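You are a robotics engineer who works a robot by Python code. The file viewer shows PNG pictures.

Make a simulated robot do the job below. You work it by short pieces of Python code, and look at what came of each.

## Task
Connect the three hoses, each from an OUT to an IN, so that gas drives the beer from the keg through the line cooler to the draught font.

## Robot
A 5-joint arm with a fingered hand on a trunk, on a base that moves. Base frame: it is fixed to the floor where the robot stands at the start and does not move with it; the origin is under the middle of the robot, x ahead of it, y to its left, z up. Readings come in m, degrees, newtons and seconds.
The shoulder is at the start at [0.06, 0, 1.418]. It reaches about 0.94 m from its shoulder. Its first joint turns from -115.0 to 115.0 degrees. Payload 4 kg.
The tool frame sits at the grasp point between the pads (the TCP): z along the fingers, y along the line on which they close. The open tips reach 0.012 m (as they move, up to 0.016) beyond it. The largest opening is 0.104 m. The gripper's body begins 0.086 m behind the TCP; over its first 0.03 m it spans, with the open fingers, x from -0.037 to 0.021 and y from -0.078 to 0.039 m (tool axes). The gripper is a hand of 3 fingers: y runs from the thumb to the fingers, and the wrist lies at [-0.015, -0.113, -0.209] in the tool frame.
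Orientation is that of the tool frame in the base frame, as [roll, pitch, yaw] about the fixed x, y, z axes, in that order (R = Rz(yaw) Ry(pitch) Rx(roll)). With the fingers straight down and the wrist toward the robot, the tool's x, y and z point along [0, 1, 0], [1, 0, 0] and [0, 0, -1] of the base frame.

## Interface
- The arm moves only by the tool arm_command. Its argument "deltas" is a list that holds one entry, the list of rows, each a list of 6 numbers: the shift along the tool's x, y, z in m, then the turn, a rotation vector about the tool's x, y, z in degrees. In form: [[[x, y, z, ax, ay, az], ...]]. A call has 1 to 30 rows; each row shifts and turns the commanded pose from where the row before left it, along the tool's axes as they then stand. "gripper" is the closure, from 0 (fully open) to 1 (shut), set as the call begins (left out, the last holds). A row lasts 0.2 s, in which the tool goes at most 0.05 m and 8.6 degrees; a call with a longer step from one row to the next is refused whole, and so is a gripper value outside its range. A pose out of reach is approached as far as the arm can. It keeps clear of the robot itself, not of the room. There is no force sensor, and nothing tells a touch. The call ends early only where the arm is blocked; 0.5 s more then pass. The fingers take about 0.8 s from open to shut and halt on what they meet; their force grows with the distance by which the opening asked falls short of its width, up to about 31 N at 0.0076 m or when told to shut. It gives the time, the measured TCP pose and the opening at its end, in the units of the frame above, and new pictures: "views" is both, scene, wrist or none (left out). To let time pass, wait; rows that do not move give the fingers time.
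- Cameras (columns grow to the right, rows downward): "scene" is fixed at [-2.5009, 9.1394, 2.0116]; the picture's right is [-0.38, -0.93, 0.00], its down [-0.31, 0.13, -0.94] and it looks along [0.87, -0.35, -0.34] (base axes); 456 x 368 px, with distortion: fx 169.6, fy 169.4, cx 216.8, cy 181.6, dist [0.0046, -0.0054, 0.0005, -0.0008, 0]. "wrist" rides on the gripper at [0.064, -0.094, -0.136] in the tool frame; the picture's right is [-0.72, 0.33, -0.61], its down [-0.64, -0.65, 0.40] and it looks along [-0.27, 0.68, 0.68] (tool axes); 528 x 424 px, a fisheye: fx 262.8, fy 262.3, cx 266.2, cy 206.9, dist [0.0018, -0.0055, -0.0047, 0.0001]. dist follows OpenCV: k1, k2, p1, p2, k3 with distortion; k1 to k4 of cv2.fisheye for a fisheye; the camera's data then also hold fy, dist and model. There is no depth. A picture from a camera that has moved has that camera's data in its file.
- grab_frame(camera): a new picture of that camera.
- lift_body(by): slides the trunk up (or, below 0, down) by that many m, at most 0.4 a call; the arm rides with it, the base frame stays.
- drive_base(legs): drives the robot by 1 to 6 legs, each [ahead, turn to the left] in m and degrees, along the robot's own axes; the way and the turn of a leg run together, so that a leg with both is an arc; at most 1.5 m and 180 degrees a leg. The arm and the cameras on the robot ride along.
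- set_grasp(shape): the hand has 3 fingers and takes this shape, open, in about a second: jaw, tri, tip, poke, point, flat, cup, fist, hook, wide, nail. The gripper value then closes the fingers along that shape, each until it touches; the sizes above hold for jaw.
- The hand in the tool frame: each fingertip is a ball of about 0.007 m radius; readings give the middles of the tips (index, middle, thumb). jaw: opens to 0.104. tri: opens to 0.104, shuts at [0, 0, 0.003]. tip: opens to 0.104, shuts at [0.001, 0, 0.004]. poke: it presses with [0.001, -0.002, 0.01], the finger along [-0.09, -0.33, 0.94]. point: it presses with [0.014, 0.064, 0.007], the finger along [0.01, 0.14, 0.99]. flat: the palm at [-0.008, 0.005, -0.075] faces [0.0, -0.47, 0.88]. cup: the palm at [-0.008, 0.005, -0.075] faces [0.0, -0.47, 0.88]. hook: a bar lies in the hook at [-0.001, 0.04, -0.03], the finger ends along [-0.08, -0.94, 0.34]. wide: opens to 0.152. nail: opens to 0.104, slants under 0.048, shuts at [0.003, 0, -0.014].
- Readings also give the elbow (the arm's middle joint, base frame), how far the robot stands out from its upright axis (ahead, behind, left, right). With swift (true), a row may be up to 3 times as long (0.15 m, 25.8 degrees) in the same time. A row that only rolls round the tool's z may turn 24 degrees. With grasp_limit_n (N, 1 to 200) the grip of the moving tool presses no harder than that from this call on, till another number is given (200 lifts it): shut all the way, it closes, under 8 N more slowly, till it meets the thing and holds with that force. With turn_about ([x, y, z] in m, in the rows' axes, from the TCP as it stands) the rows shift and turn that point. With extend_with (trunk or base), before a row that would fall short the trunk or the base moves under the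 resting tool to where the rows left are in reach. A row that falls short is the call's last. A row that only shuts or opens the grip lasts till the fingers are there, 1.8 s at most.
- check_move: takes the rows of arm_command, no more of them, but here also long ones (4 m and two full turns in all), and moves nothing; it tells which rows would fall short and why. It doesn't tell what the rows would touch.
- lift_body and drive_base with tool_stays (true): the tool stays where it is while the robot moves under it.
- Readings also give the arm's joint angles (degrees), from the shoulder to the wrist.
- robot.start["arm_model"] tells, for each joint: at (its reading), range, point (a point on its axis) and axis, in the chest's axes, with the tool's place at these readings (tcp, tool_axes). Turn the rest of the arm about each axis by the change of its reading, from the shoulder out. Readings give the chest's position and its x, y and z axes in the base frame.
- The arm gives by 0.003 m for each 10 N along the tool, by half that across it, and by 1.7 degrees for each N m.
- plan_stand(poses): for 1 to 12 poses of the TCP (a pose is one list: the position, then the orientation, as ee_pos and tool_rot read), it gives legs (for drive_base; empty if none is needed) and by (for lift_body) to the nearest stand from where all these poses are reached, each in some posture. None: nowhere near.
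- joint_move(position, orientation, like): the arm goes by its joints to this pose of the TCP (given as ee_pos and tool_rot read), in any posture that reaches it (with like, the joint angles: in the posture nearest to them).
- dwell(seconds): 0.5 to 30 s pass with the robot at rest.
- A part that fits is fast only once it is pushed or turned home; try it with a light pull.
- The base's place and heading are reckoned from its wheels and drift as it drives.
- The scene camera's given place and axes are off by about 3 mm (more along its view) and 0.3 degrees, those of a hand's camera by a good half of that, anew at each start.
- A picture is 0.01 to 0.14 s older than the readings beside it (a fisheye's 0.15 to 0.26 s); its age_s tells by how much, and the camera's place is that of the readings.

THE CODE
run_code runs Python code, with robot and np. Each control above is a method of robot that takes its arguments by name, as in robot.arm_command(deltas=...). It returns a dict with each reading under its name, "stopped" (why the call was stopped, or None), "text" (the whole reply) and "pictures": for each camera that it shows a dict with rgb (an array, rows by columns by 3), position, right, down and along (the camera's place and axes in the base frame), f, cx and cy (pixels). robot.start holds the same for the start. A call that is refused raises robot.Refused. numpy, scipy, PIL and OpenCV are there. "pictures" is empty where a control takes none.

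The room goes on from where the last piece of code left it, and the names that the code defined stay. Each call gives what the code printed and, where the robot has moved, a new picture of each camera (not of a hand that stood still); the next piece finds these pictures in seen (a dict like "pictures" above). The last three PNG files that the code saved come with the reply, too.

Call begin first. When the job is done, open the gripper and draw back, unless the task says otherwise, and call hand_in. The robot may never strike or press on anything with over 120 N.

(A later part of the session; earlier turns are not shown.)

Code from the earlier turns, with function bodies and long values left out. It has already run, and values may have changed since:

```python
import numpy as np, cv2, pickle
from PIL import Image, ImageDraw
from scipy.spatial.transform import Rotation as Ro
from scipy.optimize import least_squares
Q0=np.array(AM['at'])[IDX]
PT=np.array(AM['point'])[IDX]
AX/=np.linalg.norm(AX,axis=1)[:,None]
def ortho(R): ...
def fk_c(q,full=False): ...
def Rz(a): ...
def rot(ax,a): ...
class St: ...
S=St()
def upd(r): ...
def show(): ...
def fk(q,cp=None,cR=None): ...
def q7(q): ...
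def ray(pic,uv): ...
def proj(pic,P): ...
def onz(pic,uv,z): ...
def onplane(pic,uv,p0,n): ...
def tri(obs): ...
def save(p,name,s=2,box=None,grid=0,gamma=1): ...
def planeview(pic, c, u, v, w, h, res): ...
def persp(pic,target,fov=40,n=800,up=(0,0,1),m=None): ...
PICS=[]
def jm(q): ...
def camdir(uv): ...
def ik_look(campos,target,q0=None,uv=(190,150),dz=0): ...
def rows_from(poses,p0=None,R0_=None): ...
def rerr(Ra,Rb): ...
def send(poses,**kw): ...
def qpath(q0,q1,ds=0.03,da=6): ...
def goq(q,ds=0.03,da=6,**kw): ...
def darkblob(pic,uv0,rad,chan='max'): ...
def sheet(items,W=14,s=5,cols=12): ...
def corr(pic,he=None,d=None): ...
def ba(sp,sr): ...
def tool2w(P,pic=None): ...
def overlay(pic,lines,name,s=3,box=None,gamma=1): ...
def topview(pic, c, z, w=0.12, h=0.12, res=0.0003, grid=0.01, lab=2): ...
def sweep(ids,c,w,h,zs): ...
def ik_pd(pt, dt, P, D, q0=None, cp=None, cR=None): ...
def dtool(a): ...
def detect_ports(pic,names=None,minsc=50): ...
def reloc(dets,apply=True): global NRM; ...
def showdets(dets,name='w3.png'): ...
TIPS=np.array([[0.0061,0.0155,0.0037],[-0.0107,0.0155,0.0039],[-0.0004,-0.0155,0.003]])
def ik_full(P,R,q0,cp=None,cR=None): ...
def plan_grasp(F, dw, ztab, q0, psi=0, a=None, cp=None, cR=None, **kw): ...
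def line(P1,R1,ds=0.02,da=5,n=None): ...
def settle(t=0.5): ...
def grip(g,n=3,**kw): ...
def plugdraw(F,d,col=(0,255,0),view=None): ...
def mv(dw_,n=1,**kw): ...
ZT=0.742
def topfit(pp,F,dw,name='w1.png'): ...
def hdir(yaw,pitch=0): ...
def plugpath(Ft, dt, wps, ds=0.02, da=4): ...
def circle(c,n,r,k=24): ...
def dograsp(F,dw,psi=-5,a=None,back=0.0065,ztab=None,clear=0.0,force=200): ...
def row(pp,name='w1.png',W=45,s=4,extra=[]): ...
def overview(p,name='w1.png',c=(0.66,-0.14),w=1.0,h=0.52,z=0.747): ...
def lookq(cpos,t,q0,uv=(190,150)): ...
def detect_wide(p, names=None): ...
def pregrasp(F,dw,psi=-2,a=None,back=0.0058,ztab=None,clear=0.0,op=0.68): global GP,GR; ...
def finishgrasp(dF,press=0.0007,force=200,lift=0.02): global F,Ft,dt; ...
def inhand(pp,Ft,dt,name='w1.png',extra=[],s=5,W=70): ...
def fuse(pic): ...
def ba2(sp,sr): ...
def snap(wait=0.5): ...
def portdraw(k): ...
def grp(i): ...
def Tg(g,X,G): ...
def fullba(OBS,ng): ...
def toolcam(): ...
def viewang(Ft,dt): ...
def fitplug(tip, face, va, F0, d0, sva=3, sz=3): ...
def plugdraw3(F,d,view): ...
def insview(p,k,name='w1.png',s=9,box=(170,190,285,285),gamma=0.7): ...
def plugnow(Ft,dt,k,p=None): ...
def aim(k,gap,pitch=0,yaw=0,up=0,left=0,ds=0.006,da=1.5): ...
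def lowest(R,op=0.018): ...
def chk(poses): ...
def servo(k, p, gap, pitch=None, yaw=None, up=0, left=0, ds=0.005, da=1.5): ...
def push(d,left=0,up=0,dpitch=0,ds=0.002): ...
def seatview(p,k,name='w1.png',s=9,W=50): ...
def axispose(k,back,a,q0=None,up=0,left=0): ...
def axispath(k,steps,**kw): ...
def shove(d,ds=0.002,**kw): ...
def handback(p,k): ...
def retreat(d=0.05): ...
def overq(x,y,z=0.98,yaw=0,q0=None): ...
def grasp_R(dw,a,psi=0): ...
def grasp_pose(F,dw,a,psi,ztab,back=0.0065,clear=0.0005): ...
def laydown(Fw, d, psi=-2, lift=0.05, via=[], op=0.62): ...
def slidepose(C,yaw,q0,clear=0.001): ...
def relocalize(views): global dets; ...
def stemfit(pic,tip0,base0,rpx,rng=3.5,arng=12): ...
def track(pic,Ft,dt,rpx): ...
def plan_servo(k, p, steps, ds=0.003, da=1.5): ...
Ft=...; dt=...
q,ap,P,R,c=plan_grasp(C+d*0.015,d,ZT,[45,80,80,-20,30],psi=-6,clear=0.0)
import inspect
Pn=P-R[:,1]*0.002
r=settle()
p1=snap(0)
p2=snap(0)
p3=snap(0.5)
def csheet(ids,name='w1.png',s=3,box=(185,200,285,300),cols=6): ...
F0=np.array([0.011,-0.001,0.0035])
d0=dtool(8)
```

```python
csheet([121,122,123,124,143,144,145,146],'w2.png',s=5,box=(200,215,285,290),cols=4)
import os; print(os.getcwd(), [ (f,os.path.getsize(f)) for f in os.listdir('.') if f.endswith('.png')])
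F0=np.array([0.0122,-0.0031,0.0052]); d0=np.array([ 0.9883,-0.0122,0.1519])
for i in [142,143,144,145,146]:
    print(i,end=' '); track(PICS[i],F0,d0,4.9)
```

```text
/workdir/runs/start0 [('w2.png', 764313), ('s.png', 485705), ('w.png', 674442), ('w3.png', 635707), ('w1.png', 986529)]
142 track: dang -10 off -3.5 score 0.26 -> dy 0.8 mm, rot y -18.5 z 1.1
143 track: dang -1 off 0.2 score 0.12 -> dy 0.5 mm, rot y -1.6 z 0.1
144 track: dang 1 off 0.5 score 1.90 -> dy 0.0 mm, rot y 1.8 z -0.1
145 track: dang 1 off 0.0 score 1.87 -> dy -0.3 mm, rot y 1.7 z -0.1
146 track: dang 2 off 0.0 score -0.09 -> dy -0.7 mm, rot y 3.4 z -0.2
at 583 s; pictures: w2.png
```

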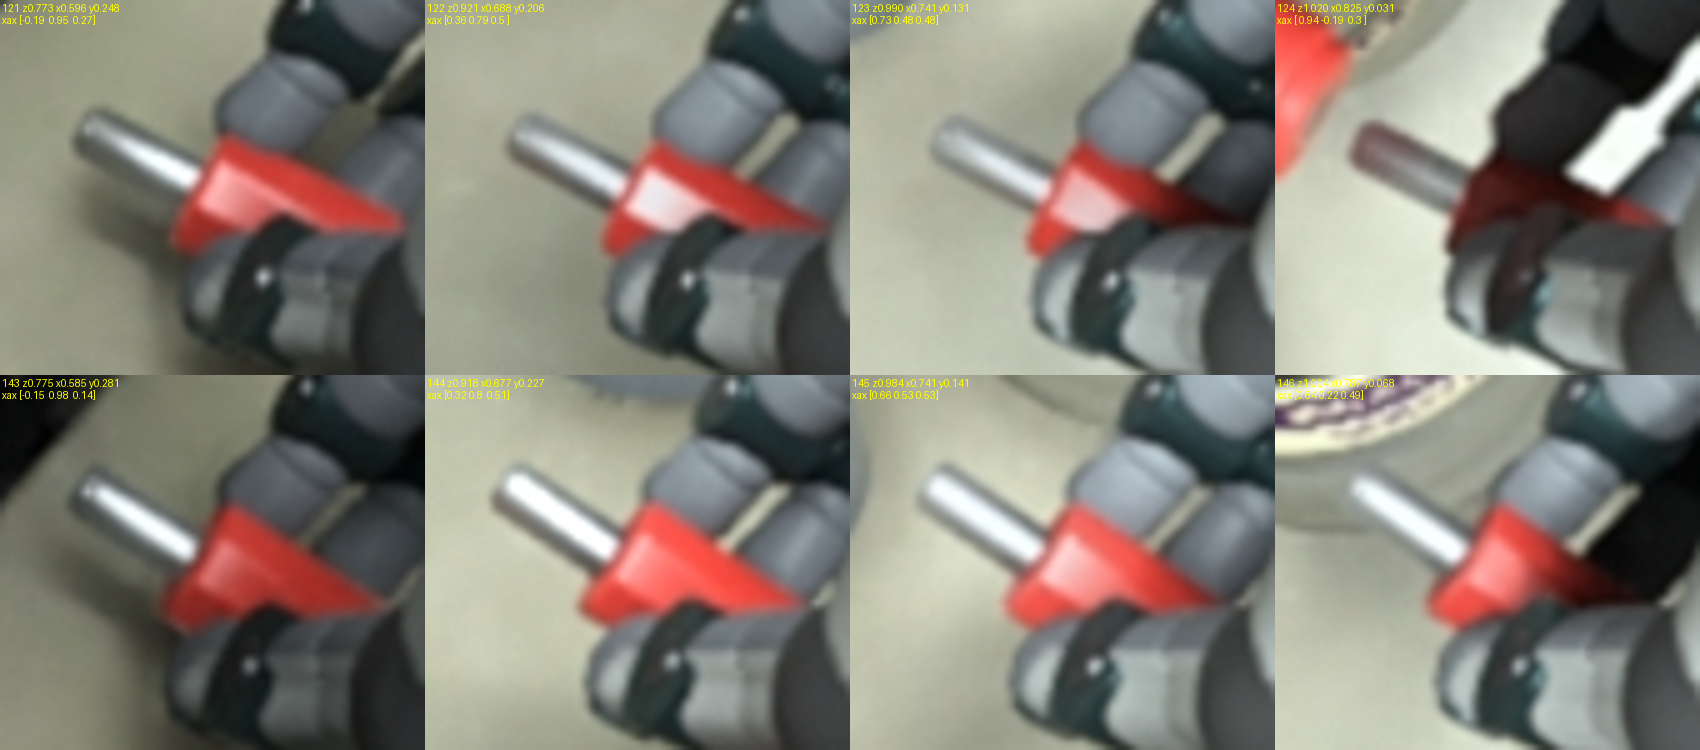

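```python
grip(0.62,3); mv([0.008,0.010,0.01],2)
p=snap()
Image.fromarray(topview(p,(0.825,0.145),0.7505,0.12,0.12,0.00015,0.01,1)).save('w1.png')
show()
```

```text
opening 0.0386 [ 0.0062  0.0266  0.0036 -0.0109  0.0268  0.0038 -0.0003 -0.0278  0.0027]
pic 156
t 585.7 p [0.8099 0.1322 0.7838] rpy [173.9, -23.7, 64.1] q [ 47.8  74.5  92.3 -34.8  32.7] op 0.0386 base [ 0.1509  0.0872 45.1   ] chest [0.1514 0.085  1.2399]
at 586 s; pictures: scene, wrist, w1.png
```

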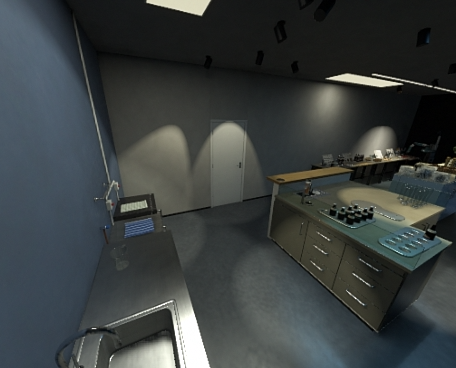

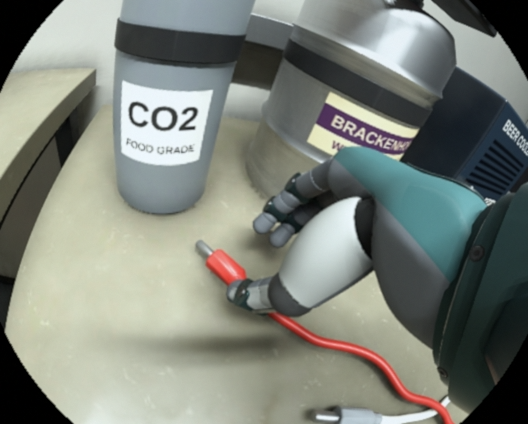

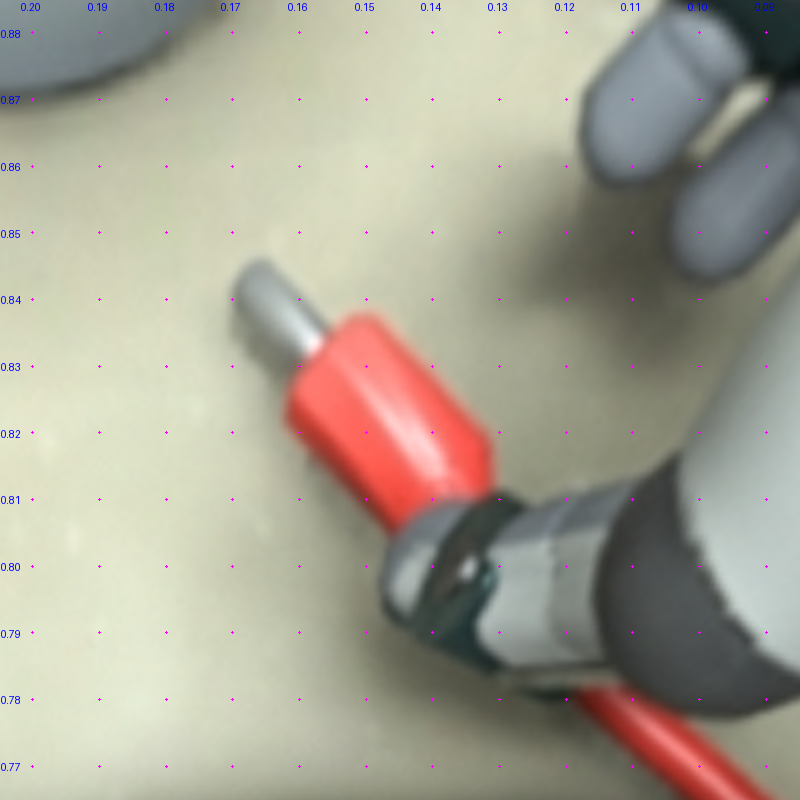

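```python
SG=1
q0,P0,R0=slidepose((0.8215,0.1465),46,S.q)
send(line(P0+[0,0,0.012],R0,ds=0.008),gripper=0.66); send(line(P0,R0,ds=0.005)); r=settle(); print('tips z',tool2w(r['fingertips'])[:,2])
p1=snap(0); grip(0.78,3); p2=snap(0)
q1,P1,R1=slidepose((0.806,0.163),58,q0); q2,P2,R2=slidepose((0.787,0.186),72,q1); q3,P3,R3=slidepose((0.765,0.208),85,q2)
send(qpath(q0,q1,0.006,3)+qpath(q1,q2,0.006,3)+qpath(q2,q3,0.006,3)); p3=snap()
Image.fromarray(np.hstack([np.array(save(p,None,4,(170,190,320,330))) for p in (p1,p2,p3)])).save('w1.png')
```

```text
[ 46.9  84.7  86.9 -50.1  57.3] [45.8 -3. ]
  err mm [ 0.1 -1.8  0.1] deg [-0.2   0.18  0.02]
  err mm [-1.   0.1  0.2] deg [-0.08  0.16  0.19]
tips z [0.763  0.7502 0.7568]
pic 157
opening 0.0216 [ 0.0062  0.0174  0.0038 -0.0106  0.0189  0.0043  0.0009 -0.0188  0.003 ]
pic 158
Traceback (most recent call last):
  File "code105", line 6, in <module>
    q1,P1,R1=slidepose((0.806,0.163),58,q0); q2,P2,R2=slidepose((0.787,0.186),72,q1); q3,P3,R3=slidepose((0.765,0.208),85,q2)
             ~~~~~~~~~^^^^^^^^^^^^^^^^^^^^^
  File "code78", line 5, in slidepose
    d=hdir(yaw); q,ap,P,R,c=plan_grasp(np.array([C[0],C[1],0.751])+d*0.0135,d,ZT,q0,psi=-3,clear=clear); assert c<0.05,(q,c); print(q.round(1),np.round(ap,1)); return q,P,R
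                                                                                                                ^^^^^^
AssertionError: (array([-84.863 ,  -7.0749,  12.3025, -60.36  ,  62.4877]), np.float64(24.047878441960236))
at 590 s; pictures: scene, wrist
```

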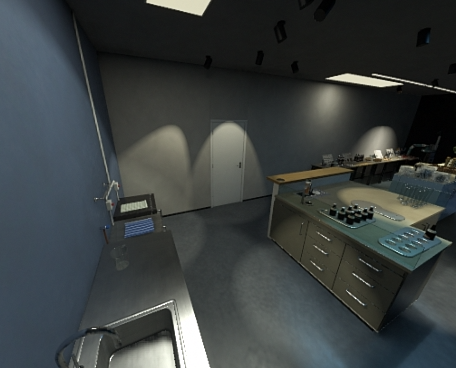

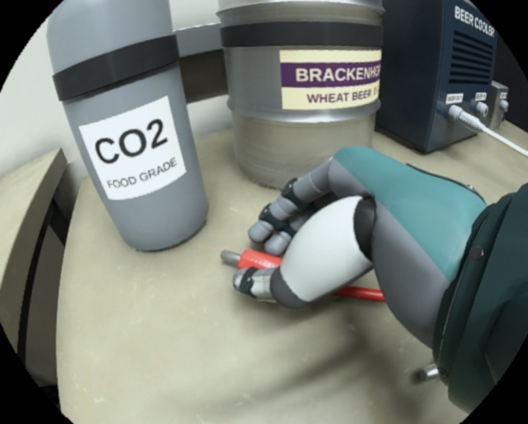

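```python
def flatpose(C,yaw,q0,op=0.02,clear=0.001,dth=0.0005,pr=True):
    # C: point between the thumb and the fingers (at the thumb's place along the plug)
    d=hdir(yaw); T=np.array([[0.0061,op/2+0.007,0.0037],[-0.0107,op/2+0.007,0.0039],[-0.0004,-op/2-0.007,0.003]])
    def res(q):
        p,R=fk(q); W=p+T@R.T; zf=min(W[0,2],W[1,2]); 
        if R[2,0]>0.01: zf=W[1,2]
        m=p+R@np.array([-0.0012,0,0.0035])
        return np.r_[R[:,1]@d*30,(W[2,2]-zf-dth)*1000,(m[:2]-np.array(C[:2]))*1000,(zf-ZT-0.007-clear)*1000]
    s=least_squares(res,np.array(q0,float),x_scale=1.0,diff_step=None); q=s.x; p,R=fk(q)
    a=np.degrees(np.arctan2(R[:,2]@d,R[:,0]@d))
    if pr: print(q.round(1),'a',round(a,1),'cost',round(s.cost,4),'tips z',((p+T@R.T)[:,2]-ZT).round(4))
    assert s.cost<0.05
    return q,p,R
qs=[S.q]
for C,y in [((0.8215,0.1465),48),((0.812,0.156),56),((0.802,0.168),64),((0.787,0.186),74),((0.765,0.208),85)]:
    qs.append(flatpose(C,y,qs[-1])[0])
print(S.q)
save(p2,'w1.png',5,(170,190,340,330))
```

```text
[ 93.6 354.6  12.3 -97.3  17.3] a 63.9 cost 280.6592 tips z [0.0068 0.018  0.0284]
Traceback (most recent call last):
  File "code106", line 17, in <module>
    qs.append(flatpose(C,y,qs[-1])[0])
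              ~~~~~~~~^^^^^^^^^^^^
  File "code106", line 13, in flatpose
    assert s.cost<0.05
           ^^^^^^^^^^^
AssertionError
at 590 s; pictures: none, as the robot has not moved
```

```python
def flatpose(C,yaw,q0=None,op=0.02,clear=0.001,dth=0.0005,pr=True):
    d=hdir(yaw); T=np.array([[0.0061,op/2+0.007,0.0037],[-0.0107,op/2+0.007,0.0039],[-0.0004,-op/2-0.007,0.003]])
    qi=ik_pd(np.zeros(3),dtool(0),[C[0],C[1],ZT+0.012],d,np.r_[S.base[2]-np.degrees(np.arctan2(C[1]-S.cp[1],C[0]-S.cp[0])),70,100,-30,90-(yaw-np.degrees(np.arctan2(C[1]-S.cp[1],C[0]-S.cp[0])))] if q0 is None else q0)[0]
    def res(x):
        p,R=fk(qi+x); W=p+T@R.T; zf=min(W[0,2],W[1,2]); m=p+R@np.array([-0.0012,0,0.0035])
        return np.r_[R[:,1]@d*100,(W[2,2]-zf-dth)*1000,(m[:2]-np.array(C[:2]))*300,(zf-ZT-0.007-clear)*300]
    s=least_squares(res,np.zeros(5),bounds=(-50,50)); q=qi+s.x; p,R=fk(q)
    a=np.degrees(np.arctan2(R[:,2]@d,R[:,0]@d))
    if pr: print(q.round(1),'a',round(a,1),'cost',round(s.cost,4),'tips z',((p+T@R.T)[:,2]-ZT).round(4))
    assert s.cost<0.01
    return q,p,R
WP=[flatpose(C,y,dth=dth) for C,y,dth in [((0.820,0.145),78,0.002),((0.802,0.168),84,0.002),((0.78,0.195),90,0.001),((0.755,0.215),95,0.001)]]
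grip(0.6,3); mv([0,0,0.025],2)
q0,P0,R0=WP[0]
send(qpath(S.q,ik_full(P0+[0,0,0.025],R0,q0)[0],0.02,6)); send(line(P0+[0,0,0.004],R0,ds=0.008)); r=settle(); print('tips z',tool2w(r['fingertips'])[:,2])
p1=snap(0); save(p1,'w1.png',5,(170,190,340,330))
```

```text
[ 41.5 204.5  89.6 -82.9  40.9] a 64.3 cost 1608.9404 tips z [-0.0324 -0.0338  0.0009]
Traceback (most recent call last):
  File "code107", line 13, in <module>
    WP=[flatpose(C,y,dth=dth) for C,y,dth in [((0.820,0.145),78,0.002),((0.802,0.168),84,0.002),((0.78,0.195),90,0.001),((0.755,0.215),95,0.001)]]
        ~~~~~~~~^^^^^^^^^^^^^
  File "code107", line 11, in flatpose
    assert s.cost<0.01
           ^^^^^^^^^^^
AssertionError
at 590 s; pictures: none, as the robot has not moved
```

```python
import dis
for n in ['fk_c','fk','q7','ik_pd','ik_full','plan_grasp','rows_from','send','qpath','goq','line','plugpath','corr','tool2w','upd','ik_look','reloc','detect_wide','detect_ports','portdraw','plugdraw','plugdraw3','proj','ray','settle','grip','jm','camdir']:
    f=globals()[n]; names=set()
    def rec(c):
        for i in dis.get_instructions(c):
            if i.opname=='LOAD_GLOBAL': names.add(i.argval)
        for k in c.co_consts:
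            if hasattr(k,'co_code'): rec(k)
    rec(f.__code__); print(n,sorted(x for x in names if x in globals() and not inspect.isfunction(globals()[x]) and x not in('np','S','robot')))
dis.dis(fk_c)
```

```text
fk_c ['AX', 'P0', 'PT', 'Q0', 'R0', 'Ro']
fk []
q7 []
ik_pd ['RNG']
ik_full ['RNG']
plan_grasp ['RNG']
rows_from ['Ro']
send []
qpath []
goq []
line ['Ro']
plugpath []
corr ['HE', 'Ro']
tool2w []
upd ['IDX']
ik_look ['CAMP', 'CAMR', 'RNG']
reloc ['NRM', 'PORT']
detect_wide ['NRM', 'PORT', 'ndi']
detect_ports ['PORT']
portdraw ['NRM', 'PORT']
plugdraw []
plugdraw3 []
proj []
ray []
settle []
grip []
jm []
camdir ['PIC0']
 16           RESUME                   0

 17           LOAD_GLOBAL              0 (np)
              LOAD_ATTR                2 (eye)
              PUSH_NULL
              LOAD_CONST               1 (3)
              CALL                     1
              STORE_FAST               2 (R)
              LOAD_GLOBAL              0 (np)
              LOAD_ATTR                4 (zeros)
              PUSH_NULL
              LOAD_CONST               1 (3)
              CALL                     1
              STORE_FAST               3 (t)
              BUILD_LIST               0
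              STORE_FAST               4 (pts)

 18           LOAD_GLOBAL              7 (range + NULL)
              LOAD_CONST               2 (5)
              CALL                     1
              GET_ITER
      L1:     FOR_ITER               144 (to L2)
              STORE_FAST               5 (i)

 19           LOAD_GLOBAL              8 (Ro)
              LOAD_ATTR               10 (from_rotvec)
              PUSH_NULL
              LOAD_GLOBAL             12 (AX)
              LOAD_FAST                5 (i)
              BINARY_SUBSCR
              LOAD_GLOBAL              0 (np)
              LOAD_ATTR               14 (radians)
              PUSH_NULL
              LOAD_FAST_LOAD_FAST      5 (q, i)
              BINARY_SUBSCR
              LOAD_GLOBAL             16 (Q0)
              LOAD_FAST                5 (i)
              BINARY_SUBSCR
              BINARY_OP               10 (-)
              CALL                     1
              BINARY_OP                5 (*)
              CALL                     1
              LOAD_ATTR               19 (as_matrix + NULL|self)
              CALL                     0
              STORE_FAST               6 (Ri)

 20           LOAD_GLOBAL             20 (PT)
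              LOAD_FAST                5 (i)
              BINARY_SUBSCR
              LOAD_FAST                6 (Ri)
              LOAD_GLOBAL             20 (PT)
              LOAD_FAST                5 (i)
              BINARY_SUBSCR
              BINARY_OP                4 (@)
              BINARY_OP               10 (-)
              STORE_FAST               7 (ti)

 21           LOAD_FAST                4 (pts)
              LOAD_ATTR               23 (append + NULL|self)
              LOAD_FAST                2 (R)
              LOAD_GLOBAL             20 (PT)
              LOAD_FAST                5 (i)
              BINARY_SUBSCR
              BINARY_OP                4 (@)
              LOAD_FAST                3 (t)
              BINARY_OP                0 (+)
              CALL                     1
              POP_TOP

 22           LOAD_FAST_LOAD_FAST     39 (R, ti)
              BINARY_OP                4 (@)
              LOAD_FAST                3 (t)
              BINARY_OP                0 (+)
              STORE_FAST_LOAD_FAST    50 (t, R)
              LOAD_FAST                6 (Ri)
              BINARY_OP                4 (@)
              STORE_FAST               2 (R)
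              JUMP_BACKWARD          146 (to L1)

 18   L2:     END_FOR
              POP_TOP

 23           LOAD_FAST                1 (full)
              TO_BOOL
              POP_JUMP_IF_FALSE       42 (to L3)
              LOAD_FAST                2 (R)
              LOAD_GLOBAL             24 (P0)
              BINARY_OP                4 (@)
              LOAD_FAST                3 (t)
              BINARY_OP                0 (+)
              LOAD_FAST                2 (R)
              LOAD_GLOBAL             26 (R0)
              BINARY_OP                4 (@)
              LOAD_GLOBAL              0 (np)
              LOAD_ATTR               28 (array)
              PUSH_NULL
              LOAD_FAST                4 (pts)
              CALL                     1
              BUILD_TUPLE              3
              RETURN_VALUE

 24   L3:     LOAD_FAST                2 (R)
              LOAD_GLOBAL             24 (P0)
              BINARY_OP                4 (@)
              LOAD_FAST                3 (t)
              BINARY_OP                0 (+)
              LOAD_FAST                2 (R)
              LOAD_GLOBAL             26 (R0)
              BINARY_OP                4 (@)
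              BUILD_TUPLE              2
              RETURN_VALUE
at 590 s; pictures: none, as the robot has not moved
```

```python
am=robot.start['arm_model']
P0=np.array(am['tcp']); R0=ortho(np.array(am['tool_axes']).T)
import types
_G=dict(np=np,Ro=Ro,AX=AX.copy(),PT=PT.copy(),Q0=np.array(Q0).copy(),P0=P0.copy(),R0=R0.copy(),__builtins__=__builtins__)
fk_c=types.FunctionType(fk_c.__code__,_G,'fk_c',fk_c.__defaults__)
for p in PICS[-12:]:
    a,b=fk(p['q']); print((a-p['tp']).round(4),np.degrees(Ro.from_matrix(b@p['tR'].T).as_rotvec()).round(2))
WP=[flatpose(C,y,dth=dth) for C,y,dth in [((0.820,0.145),78,0.002),((0.802,0.168),84,0.002),((0.78,0.195),90,0.001),((0.755,0.215),95,0.001)]]
```

```text
[-0.      0.0003 -0.0007] [0.04 0.11 0.11]
[-0.0013  0.      0.0001] [0.02 0.03 0.1 ]
[-0.001   0.0002  0.0009] [ 0.11  0.1  -0.2 ]
[-0.0007  0.0005  0.0014] [ 0.03 -0.01  0.1 ]
[-0.0001 -0.      0.0014] [0.02 0.04 0.11]
[-0.0001 -0.      0.0014] [0.02 0.04 0.11]
[-0.0026 -0.0009 -0.    ] [0.03 0.08 0.1 ]
[-0.0007  0.0006  0.0004] [ 0.01  0.05 -0.07]
[-0.0002  0.001   0.0009] [-0.14  0.02 -0.03]
[-0.0006 -0.0006  0.0005] [-0.01  0.06  0.06]
[-0.0001  0.0003 -0.0002] [-0.06  0.15 -0.08]
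[-0.0001  0.0003 -0.0002] [-0.06  0.15 -0.08]
[ 45.7 133.4 -37.7  61.3  13.3] a 5.2 cost 45.1822 tips z [0.0036 0.0019 0.0122]
Traceback (most recent call last):
  File "code109", line 9, in <module>
    WP=[flatpose(C,y,dth=dth) for C,y,dth in [((0.820,0.145),78,0.002),((0.802,0.168),84,0.002),((0.78,0.195),90,0.001),((0.755,0.215),95,0.001)]]
        ~~~~~~~~^^^^^^^^^^^^^
  File "code107", line 11, in flatpose
    assert s.cost<0.01
           ^^^^^^^^^^^
AssertionError
at 590 s; pictures: none, as the robot has not moved
```

```python
def flatpose(C,yaw,q0=None,op=0.02,clear=0.001,dth=0.0005,pr=True):
    d=hdir(yaw); T=np.array([[0.0061,op/2+0.007,0.0037],[-0.0107,op/2+0.007,0.0039],[-0.0004,-op/2-0.007,0.003]])
    az=np.degrees(np.arctan2(C[1]-S.cp[1],C[0]-S.cp[0]))
    qi=np.array([S.base[2]-az,70,95,-20,90-(yaw-az)] if q0 is None else q0,float)
    def res(x):
        p,R=fk(qi+x); W=p+T@R.T; zf=min(W[0,2],W[1,2]); m=p+R@np.array([-0.0012,0,0.0035])
        return np.r_[R[:,1]@d*100,(W[2,2]-zf-dth)*1000,(m[:2]-np.array(C[:2]))*300,(zf-ZT-0.007-clear)*300]
    s=least_squares(res,np.zeros(5),bounds=(-60,60)); q=qi+s.x; p,R=fk(q)
    a=np.degrees(np.arctan2(R[:,2]@d,R[:,0]@d))
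    if pr: print(q.round(1),'a',round(a,1),'cost',round(s.cost,4),'tips z',((p+T@R.T)[:,2]-ZT).round(4))
    assert s.cost<0.01
    return q,p,R
WP=[flatpose(C,y,dth=dth) for C,y,dth in [((0.820,0.145),78,0.002),((0.802,0.168),84,0.002),((0.78,0.195),90,0.001),((0.755,0.215),95,0.001)]]
grip(0.6,3); mv([0,0,0.025],2)
qa,Pa,Ra=WP[0]
qb=ik_full(Pa+[0,0,0.025],Ra,qa)[0]; print(qb,S.q)
send(qpath(S.q,qb,0.02,6)); send(line(Pa+[0,0,0.004],Ra,ds=0.008)); r=settle(); print('tips z',tool2w(r['fingertips'])[:,2])
p1=snap(0); save(p1,'w1.png',5,(170,190,340,330))
```

```text
[ 45.7  77.8  81.  -17.6  14.4] a 9.0 cost 0.0 tips z [0.0108 0.008  0.01  ]
[ 43.3  76.4  84.1 -17.9   9.9] a 6.0 cost 0.0 tips z [0.01  0.008 0.01 ]
[ 40.4  75.1  88.9 -22.2   6. ] a 3.7 cost 0.0 tips z [0.0093 0.008  0.009 ]
[ 37.9  73.7  93.3 -24.4   2.8] a 1.7 cost 0.0 tips z [0.0087 0.008  0.009 ]
opening 0.0404 [ 0.0056  0.0277  0.0038 -0.0106  0.0282  0.0042 -0.0012 -0.0288  0.0032]
[ 45.705   73.8493  84.3612 -16.9698  14.4441] [ 46.9  80.3  91.3 -49.7  57.1]
  err mm [ 1.2  2.9 -0.9] deg [ 0.5  -0.16 -0.44]
  err mm [-1.4 -1.  -0.5] deg [ 0.03  0.04 -0.02]
tips z [0.7566 0.7537 0.7551]
pic 159
at 597 s; pictures: scene, wrist, w1.png
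```

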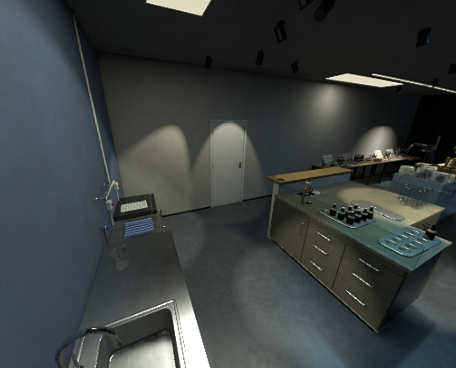

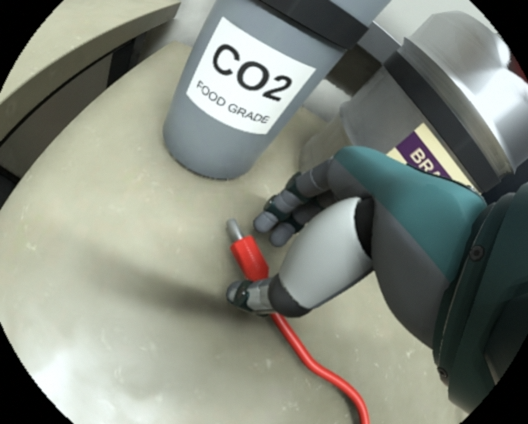

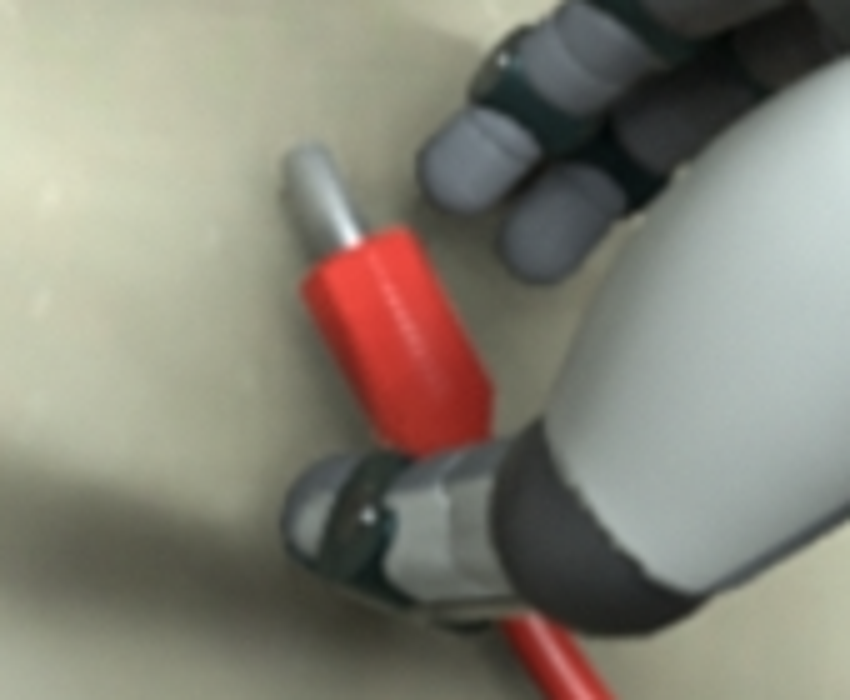

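```python
Pb=Pa+hdir(78)*0.001
send(line(Pb-[0,0,0.0005],Ra,ds=0.003)); r=settle(); print('tips z',tool2w(r['fingertips'])[:,2])
grip(0.76,3); p1=snap(0.5)
grip(1,5,grasp_limit_n=4); p2=snap()
Image.fromarray(np.hstack([np.array(save(p,None,5,(180,195,310,315))) for p in (p1,p2)])).save('w1.png')
```

```text
err mm [ 1.1 -0.2  0.1] deg [0.12 0.02 0.08]
tips z [0.7524 0.7495 0.7509]
opening 0.0228 [ 0.0068  0.0172  0.0029 -0.0112  0.0173  0.0034  0.     -0.0174  0.0016]
pic 160
opening 0.013 [ 0.0056  0.0138  0.0042 -0.0115  0.0115  0.0047  0.0004 -0.0159  0.0032]
pic 161
at 602 s; pictures: scene, wrist, w1.png
```

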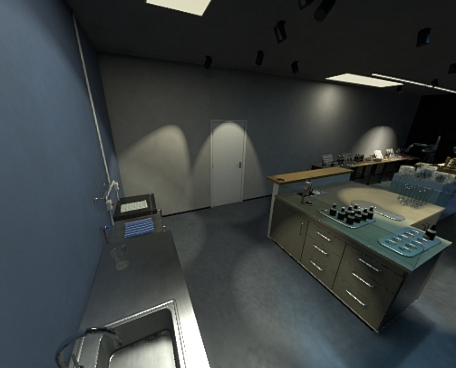

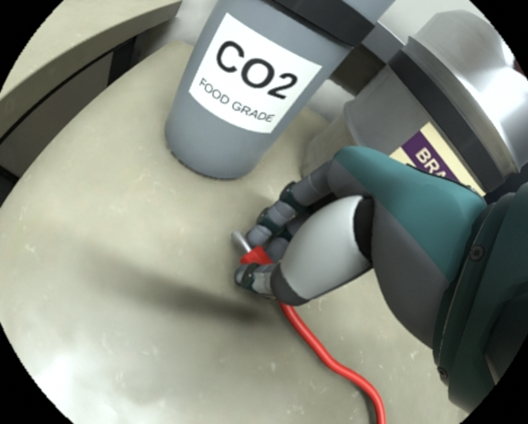

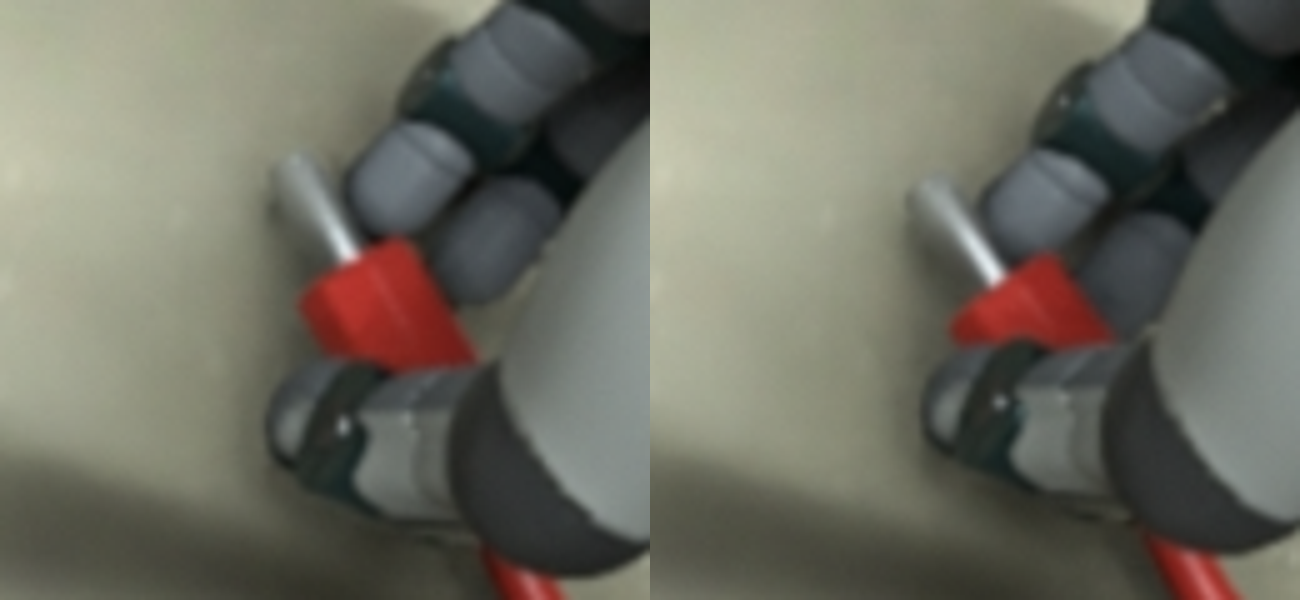

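```python
grip(0.74,3,grasp_limit_n=6)
Pb=Pb-hdir(72)*0.0065
send(line(Pb-[0,0,0.0005],Ra,ds=0.003)); r=settle(); p1=snap(0)
grip(1,5,grasp_limit_n=6); p2=snap()
Image.fromarray(np.hstack([np.array(save(p,None,5,(180,195,310,315))) for p in (p1,p2)])).save('w1.png')
```

```text
opening 0.024 [ 0.0065  0.0202  0.0039 -0.0114  0.0192  0.0043  0.     -0.0205  0.0028]
  err mm [-1.4  1.4  0.5] deg [-0.07  0.06 -0.12]
pic 162
opening 0.0147 [ 0.0055  0.0162  0.0041 -0.0108  0.0098  0.0041  0.     -0.0177  0.0026]
pic 163
at 607 s; pictures: scene, wrist, w1.png
```

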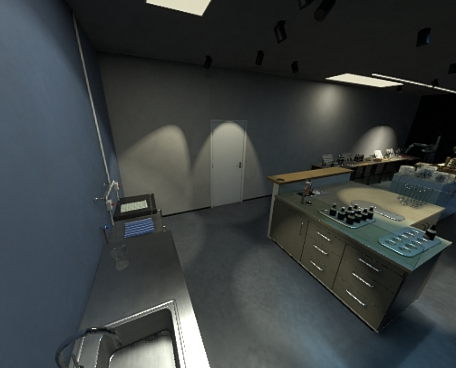

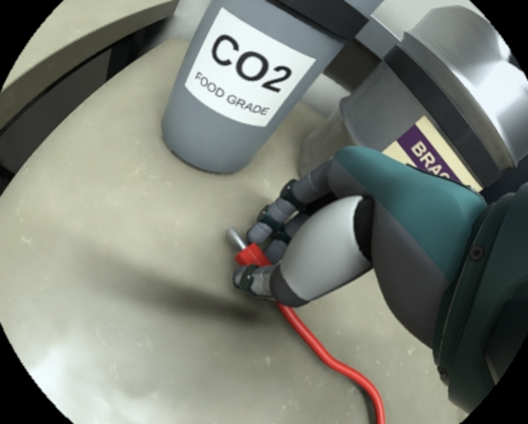

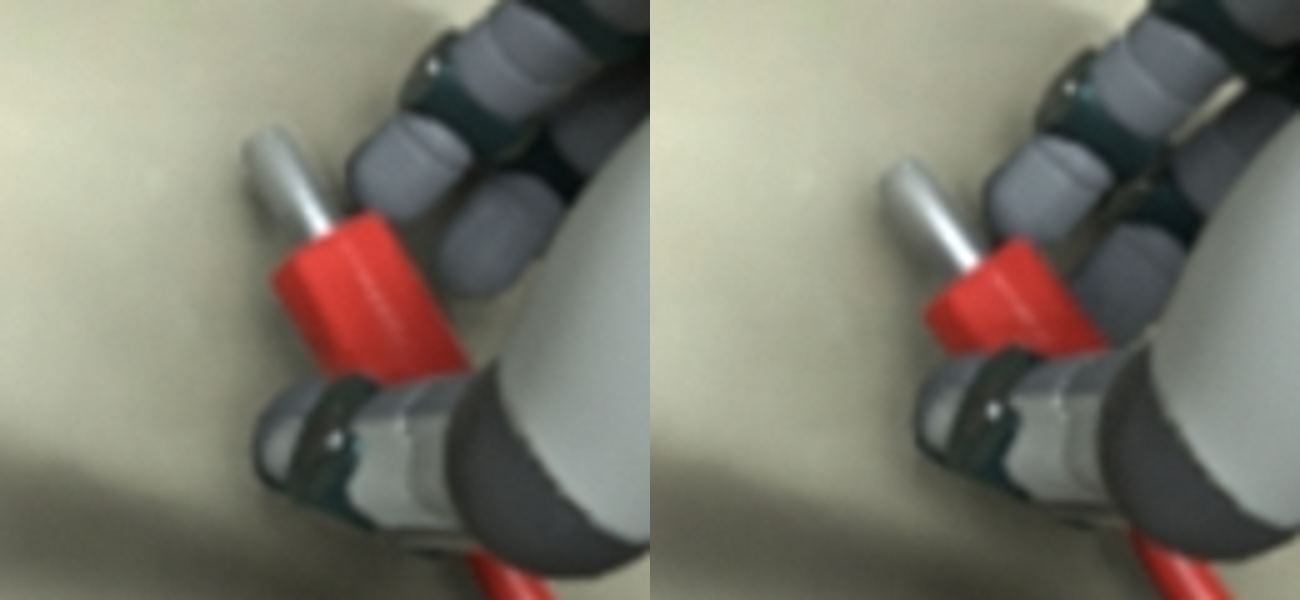

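```python
grip(1,4,grasp_limit_n=12); p1=snap(0)
mv([0,0,0.01],2); p2=snap(); print(S.op,np.array(S.r['fingertips']).ravel())
Image.fromarray(np.hstack([np.array(save(p,None,5,(180,195,310,315))) for p in (p1,p2)])).save('w1.png')
```

```text
opening 0.0138 [ 0.0065  0.0149  0.0042 -0.0106  0.0093  0.0037  0.0007 -0.0173  0.003 ]
pic 164
pic 165
0.0138 [ 0.0065  0.0149  0.0042 -0.0106  0.0093  0.0037  0.0007 -0.0173  0.003 ]
at 610 s; pictures: scene, wrist, w1.png
```

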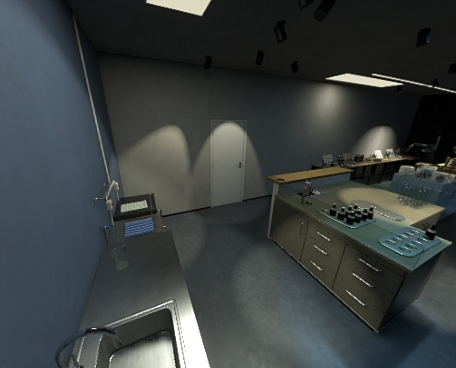

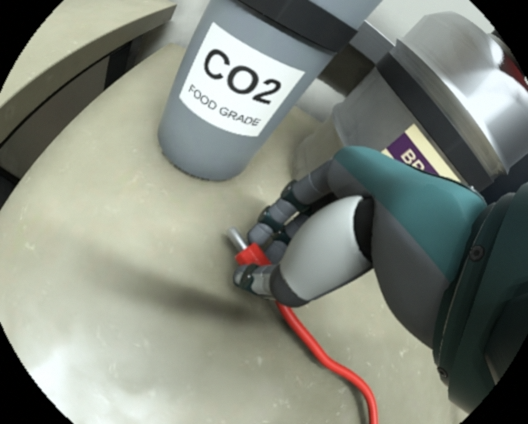

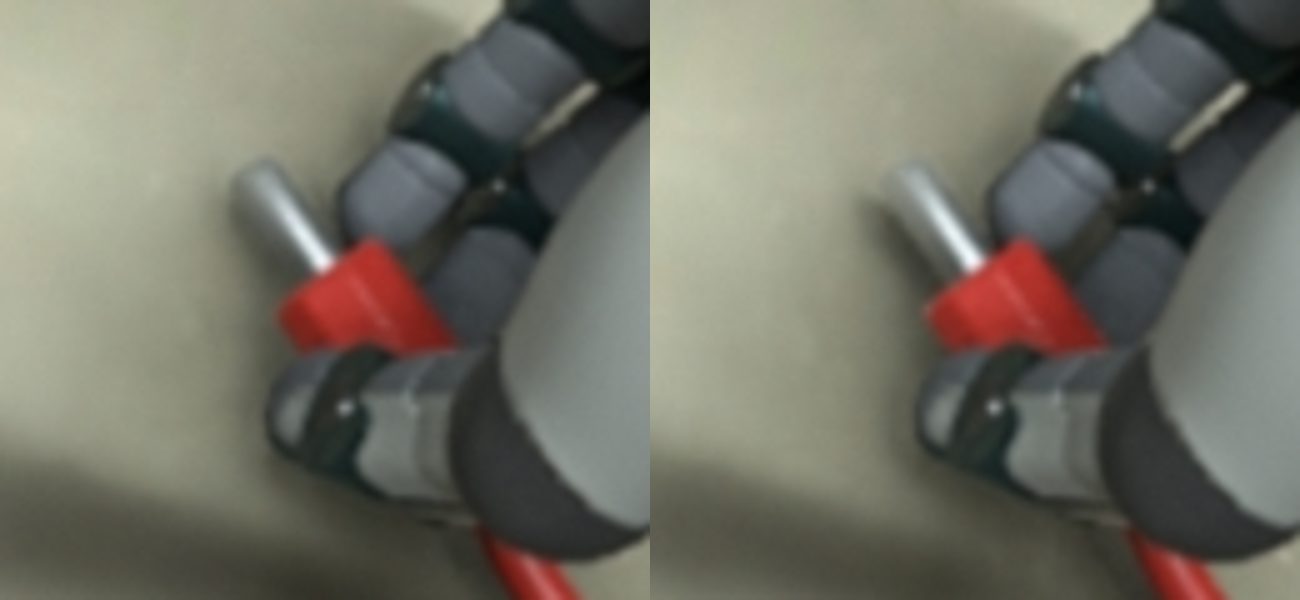

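```python
def up(q,dz):
    p,R=fk(q); return ik_full(p+[0,0,dz],R,q)[0]
WP=[flatpose(C,y,dth=0.002,op=0.015) for C,y in [((0.80,0.155),82),((0.76,0.198),90),((0.725,0.226),97),((0.697,0.243),101)]]
qs=[S.q,up(WP[0][0],0.045),up(WP[1][0],0.05),up(WP[2][0],0.04),up(WP[3][0],0.015)]
poses=sum([qpath(a,b,0.015,4) for a,b in zip(qs[:-1],qs[1:])],[])
send(poses); p1=snap(0); print(S.op,np.array(S.r['fingertips']).ravel())
send(line(WP[3][1],WP[3][2],ds=0.005)); p2=snap(0); print(S.op)
grip(0.62,3); mv([0,0,0.04],2); p3=snap()
Image.fromarray(np.hstack([np.array(save(p,None,4,(180,195,310,315))) for p in (p1,p2,p3)])).save('w1.png')
```

```text
[ 44.6  76.2  85.  -18.9  10.8] a 6.6 cost 0.0 tips z [0.0101 0.008  0.01  ]
[ 39.9  73.7  92.4 -22.5   6.6] a 3.9 cost 0.0 tips z [0.0093 0.008  0.01  ]
[ 36.3  72.   98.1 -25.4   2.3] a 1.3 cost 0.0 tips z [0.0086 0.008  0.01  ]
[ 33.9  70.9 102.6 -28.4   0.4] a 0.2 cost 0.0 tips z [0.0083 0.008  0.01  ]
  err mm [ 1.7  0.7 -4.2] deg [-0.14 -0.02  0.21]
pic 166
0.0137 [ 0.0065  0.0149  0.0042 -0.0106  0.0093  0.0037  0.0005 -0.0158  0.0035]
  err mm [-0.6  0.7  2.5] deg [-0.14 -0.02  0.21]
pic 167
0.0138
opening 0.0381 [ 0.0065  0.0274  0.0036 -0.0115  0.0274  0.0038 -0.0002 -0.028   0.0033]
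pic 168
at 617 s; pictures: scene, wrist, w1.png
```

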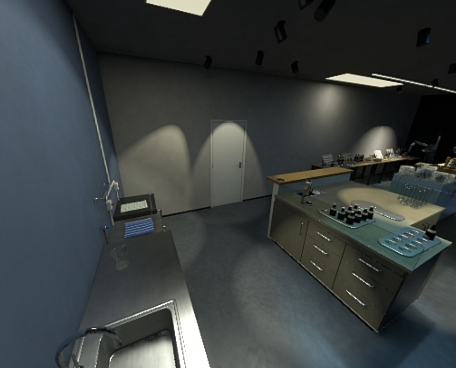

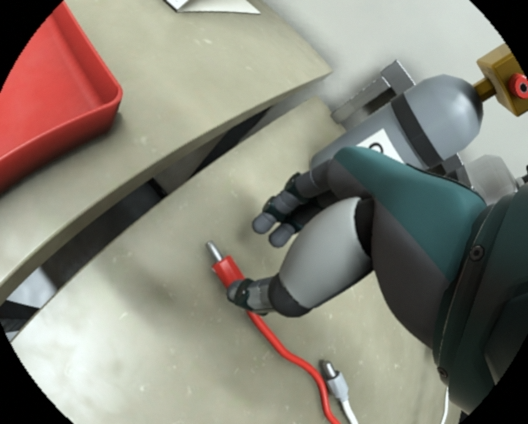

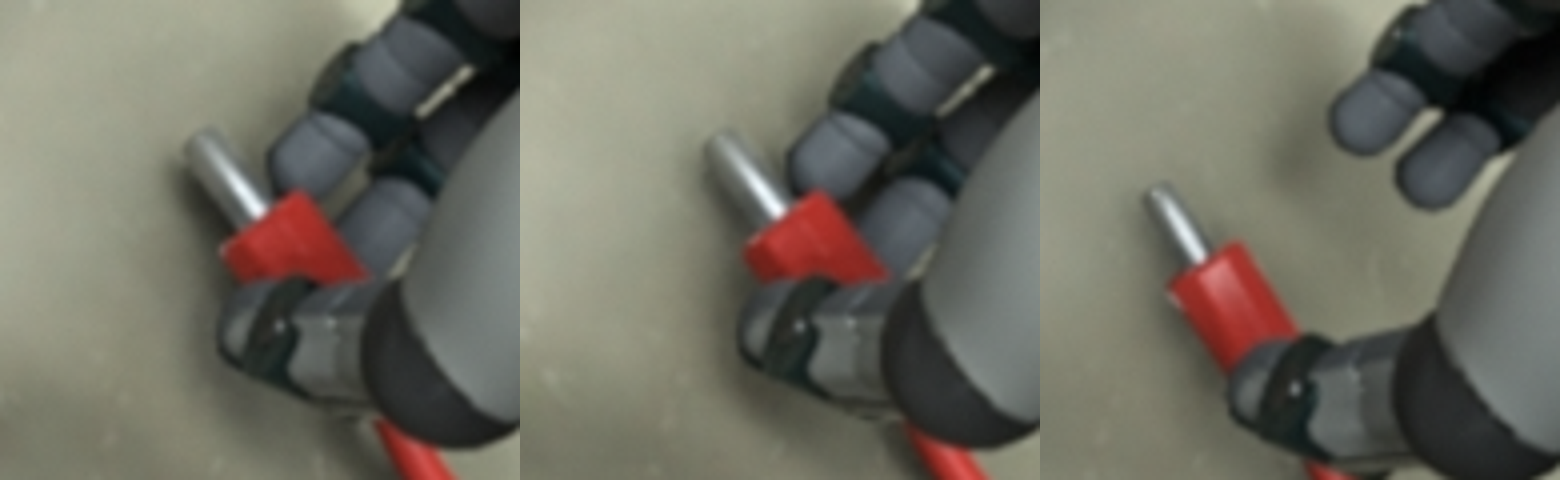

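```python
mv([0,0,0.12],3)
q=overq(0.64,0.10,0.98,70); print(q); goq(q); pA=snap(); overview(pA,'w1.png')
q=overq(0.58,-0.16,0.96,50); print(q); goq(q); pB=snap(); overview(pB,'w2.png')
```

```text
[ 51.6923  38.5317 105.8694  35.5867  13.5038]
  err mm [-1.   3.1  2.2] deg [ 0.   0.  -0.5]
t 620.0 p [0.639  0.1031 0.9822] rpy [-143.0, 0.0, 69.5] q [ 51.4  38.  106.4  35.5  14.3] op 0.0379 base [ 0.1509  0.0872 45.1   ] chest [0.1514 0.0851 1.2399]
pic 169
[83.7764 45.3142 96.6785 37.7649  1.4197]
  err mm [-1.2 -2.4 -0.1] deg [ 0.03 -0.12 -0.2 ]
t 623.5 p [ 0.5788 -0.1624  0.9599] rpy [-143.3, -0.1, 49.8] q [84.  45.1 96.8 37.6  1.3] op 0.0379 base [ 0.1509  0.0872 45.1   ] chest [0.1513 0.0849 1.2399]
pic 170
at 624 s; pictures: scene, wrist, w1.png, w2.png
```

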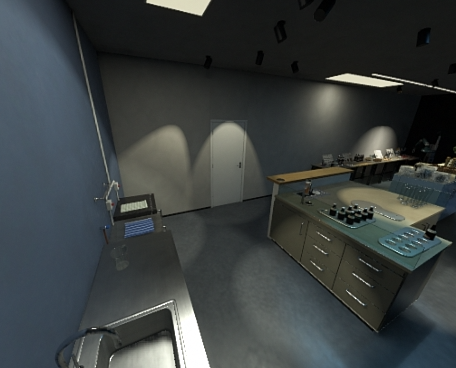

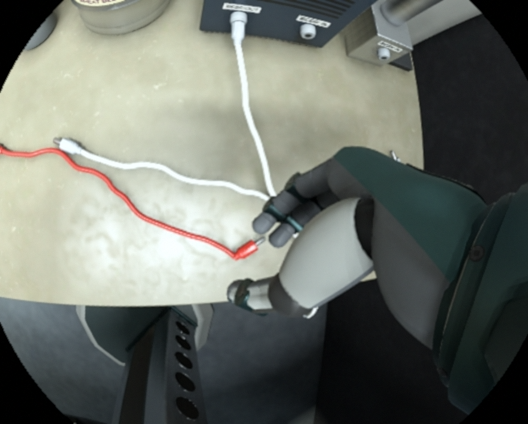

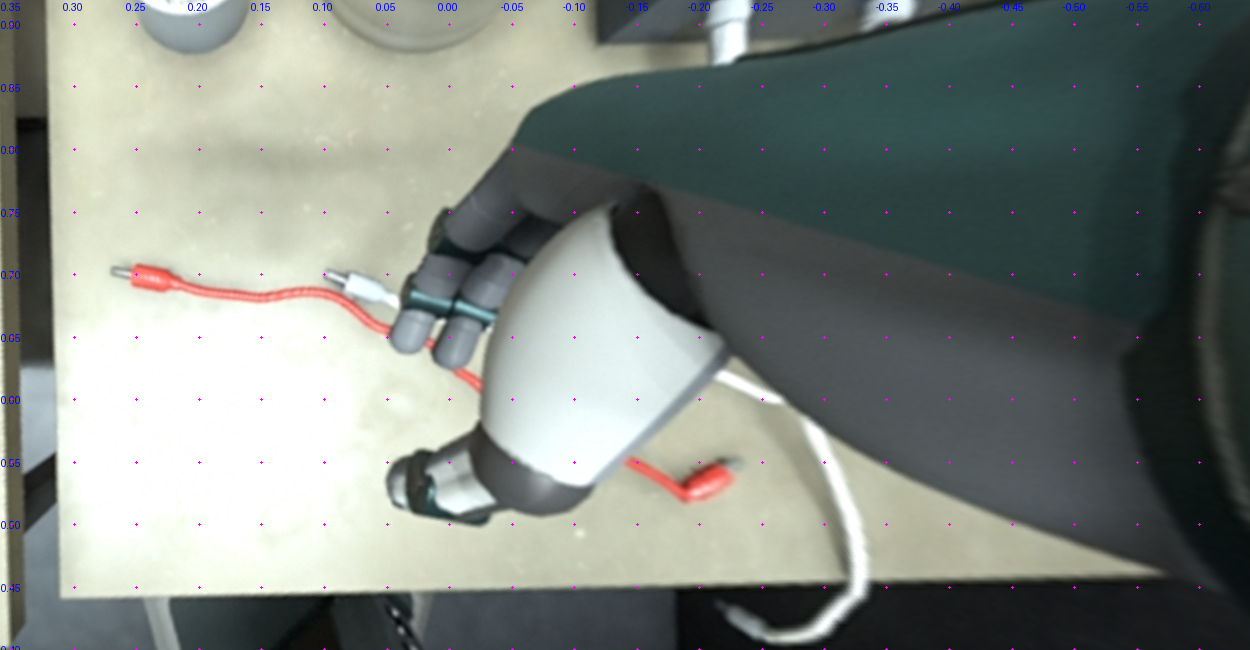

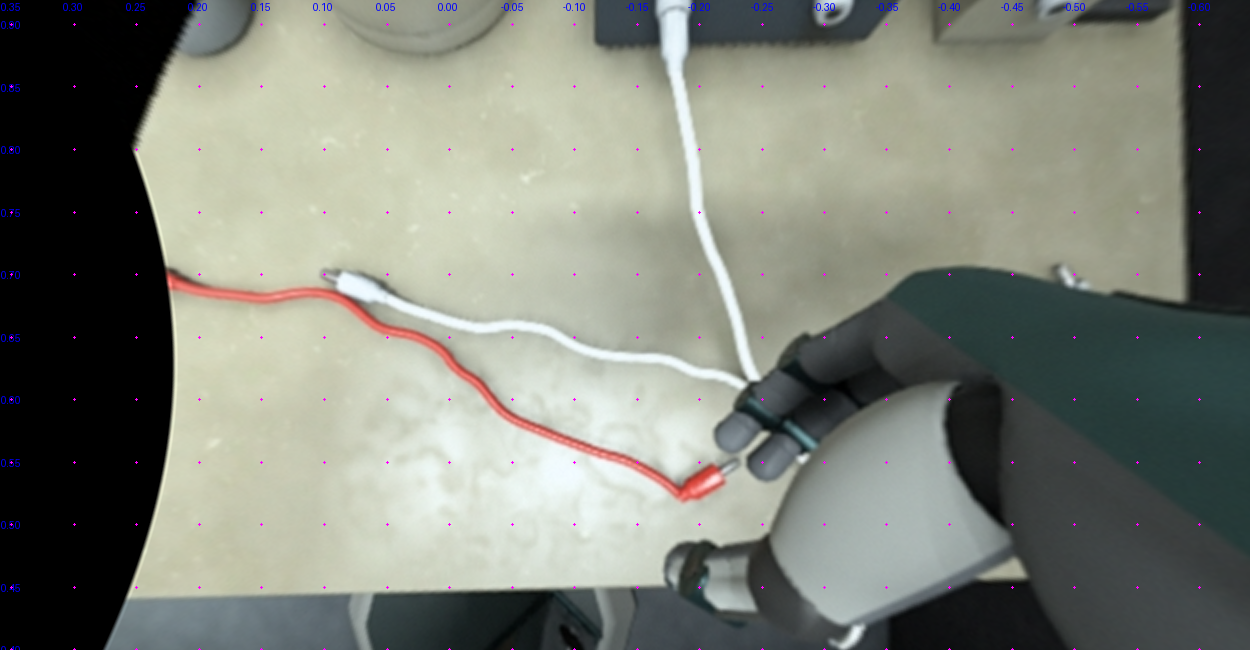

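```python
ims=[np.array(save(PICS[i],None,1)) for i in (124,125,127,144,145,146,147,148,149)]
Image.fromarray(np.vstack([np.hstack(ims[i:i+3]) for i in (0,3,6)])).save('w3.png')
for i in (124,144,145,146,147): print(i,PICS[i]['q'],PICS[i]['tp'],PICS[i]['tR'].round(2).T.tolist())
```

```text
124 [-49.6  42.3  93.4  26.6 101. ] [0.8248 0.0311 1.0197] [[0.94, -0.19, 0.3], [0.04, -0.78, -0.62], [0.35, 0.59, -0.73]]
144 [ 37.5  48.4 130.6 -49.   41.5] [0.6771 0.2269 0.9177] [[0.32, 0.8, 0.51], [0.91, -0.41, 0.07], [0.27, 0.44, -0.86]]
145 [ 47.7  37.5 121.2 -19.1  55.9] [0.7407 0.1405 0.9844] [[0.66, 0.53, 0.53], [0.7, -0.69, -0.17], [0.28, 0.49, -0.83]]
146 [ 54.6  39.1 107.6   1.6  69.2] [0.7867 0.0678 1.0042] [[0.84, 0.22, 0.49], [0.43, -0.83, -0.36], [0.33, 0.52, -0.79]]
147 [55.4 46.8 83.6 35.6 83.3] [0.825  0.0512 1.0185] [[0.97, -0.06, 0.24], [0.09, -0.82, -0.56], [0.23, 0.57, -0.79]]
at 624 s; pictures: w3.png
```

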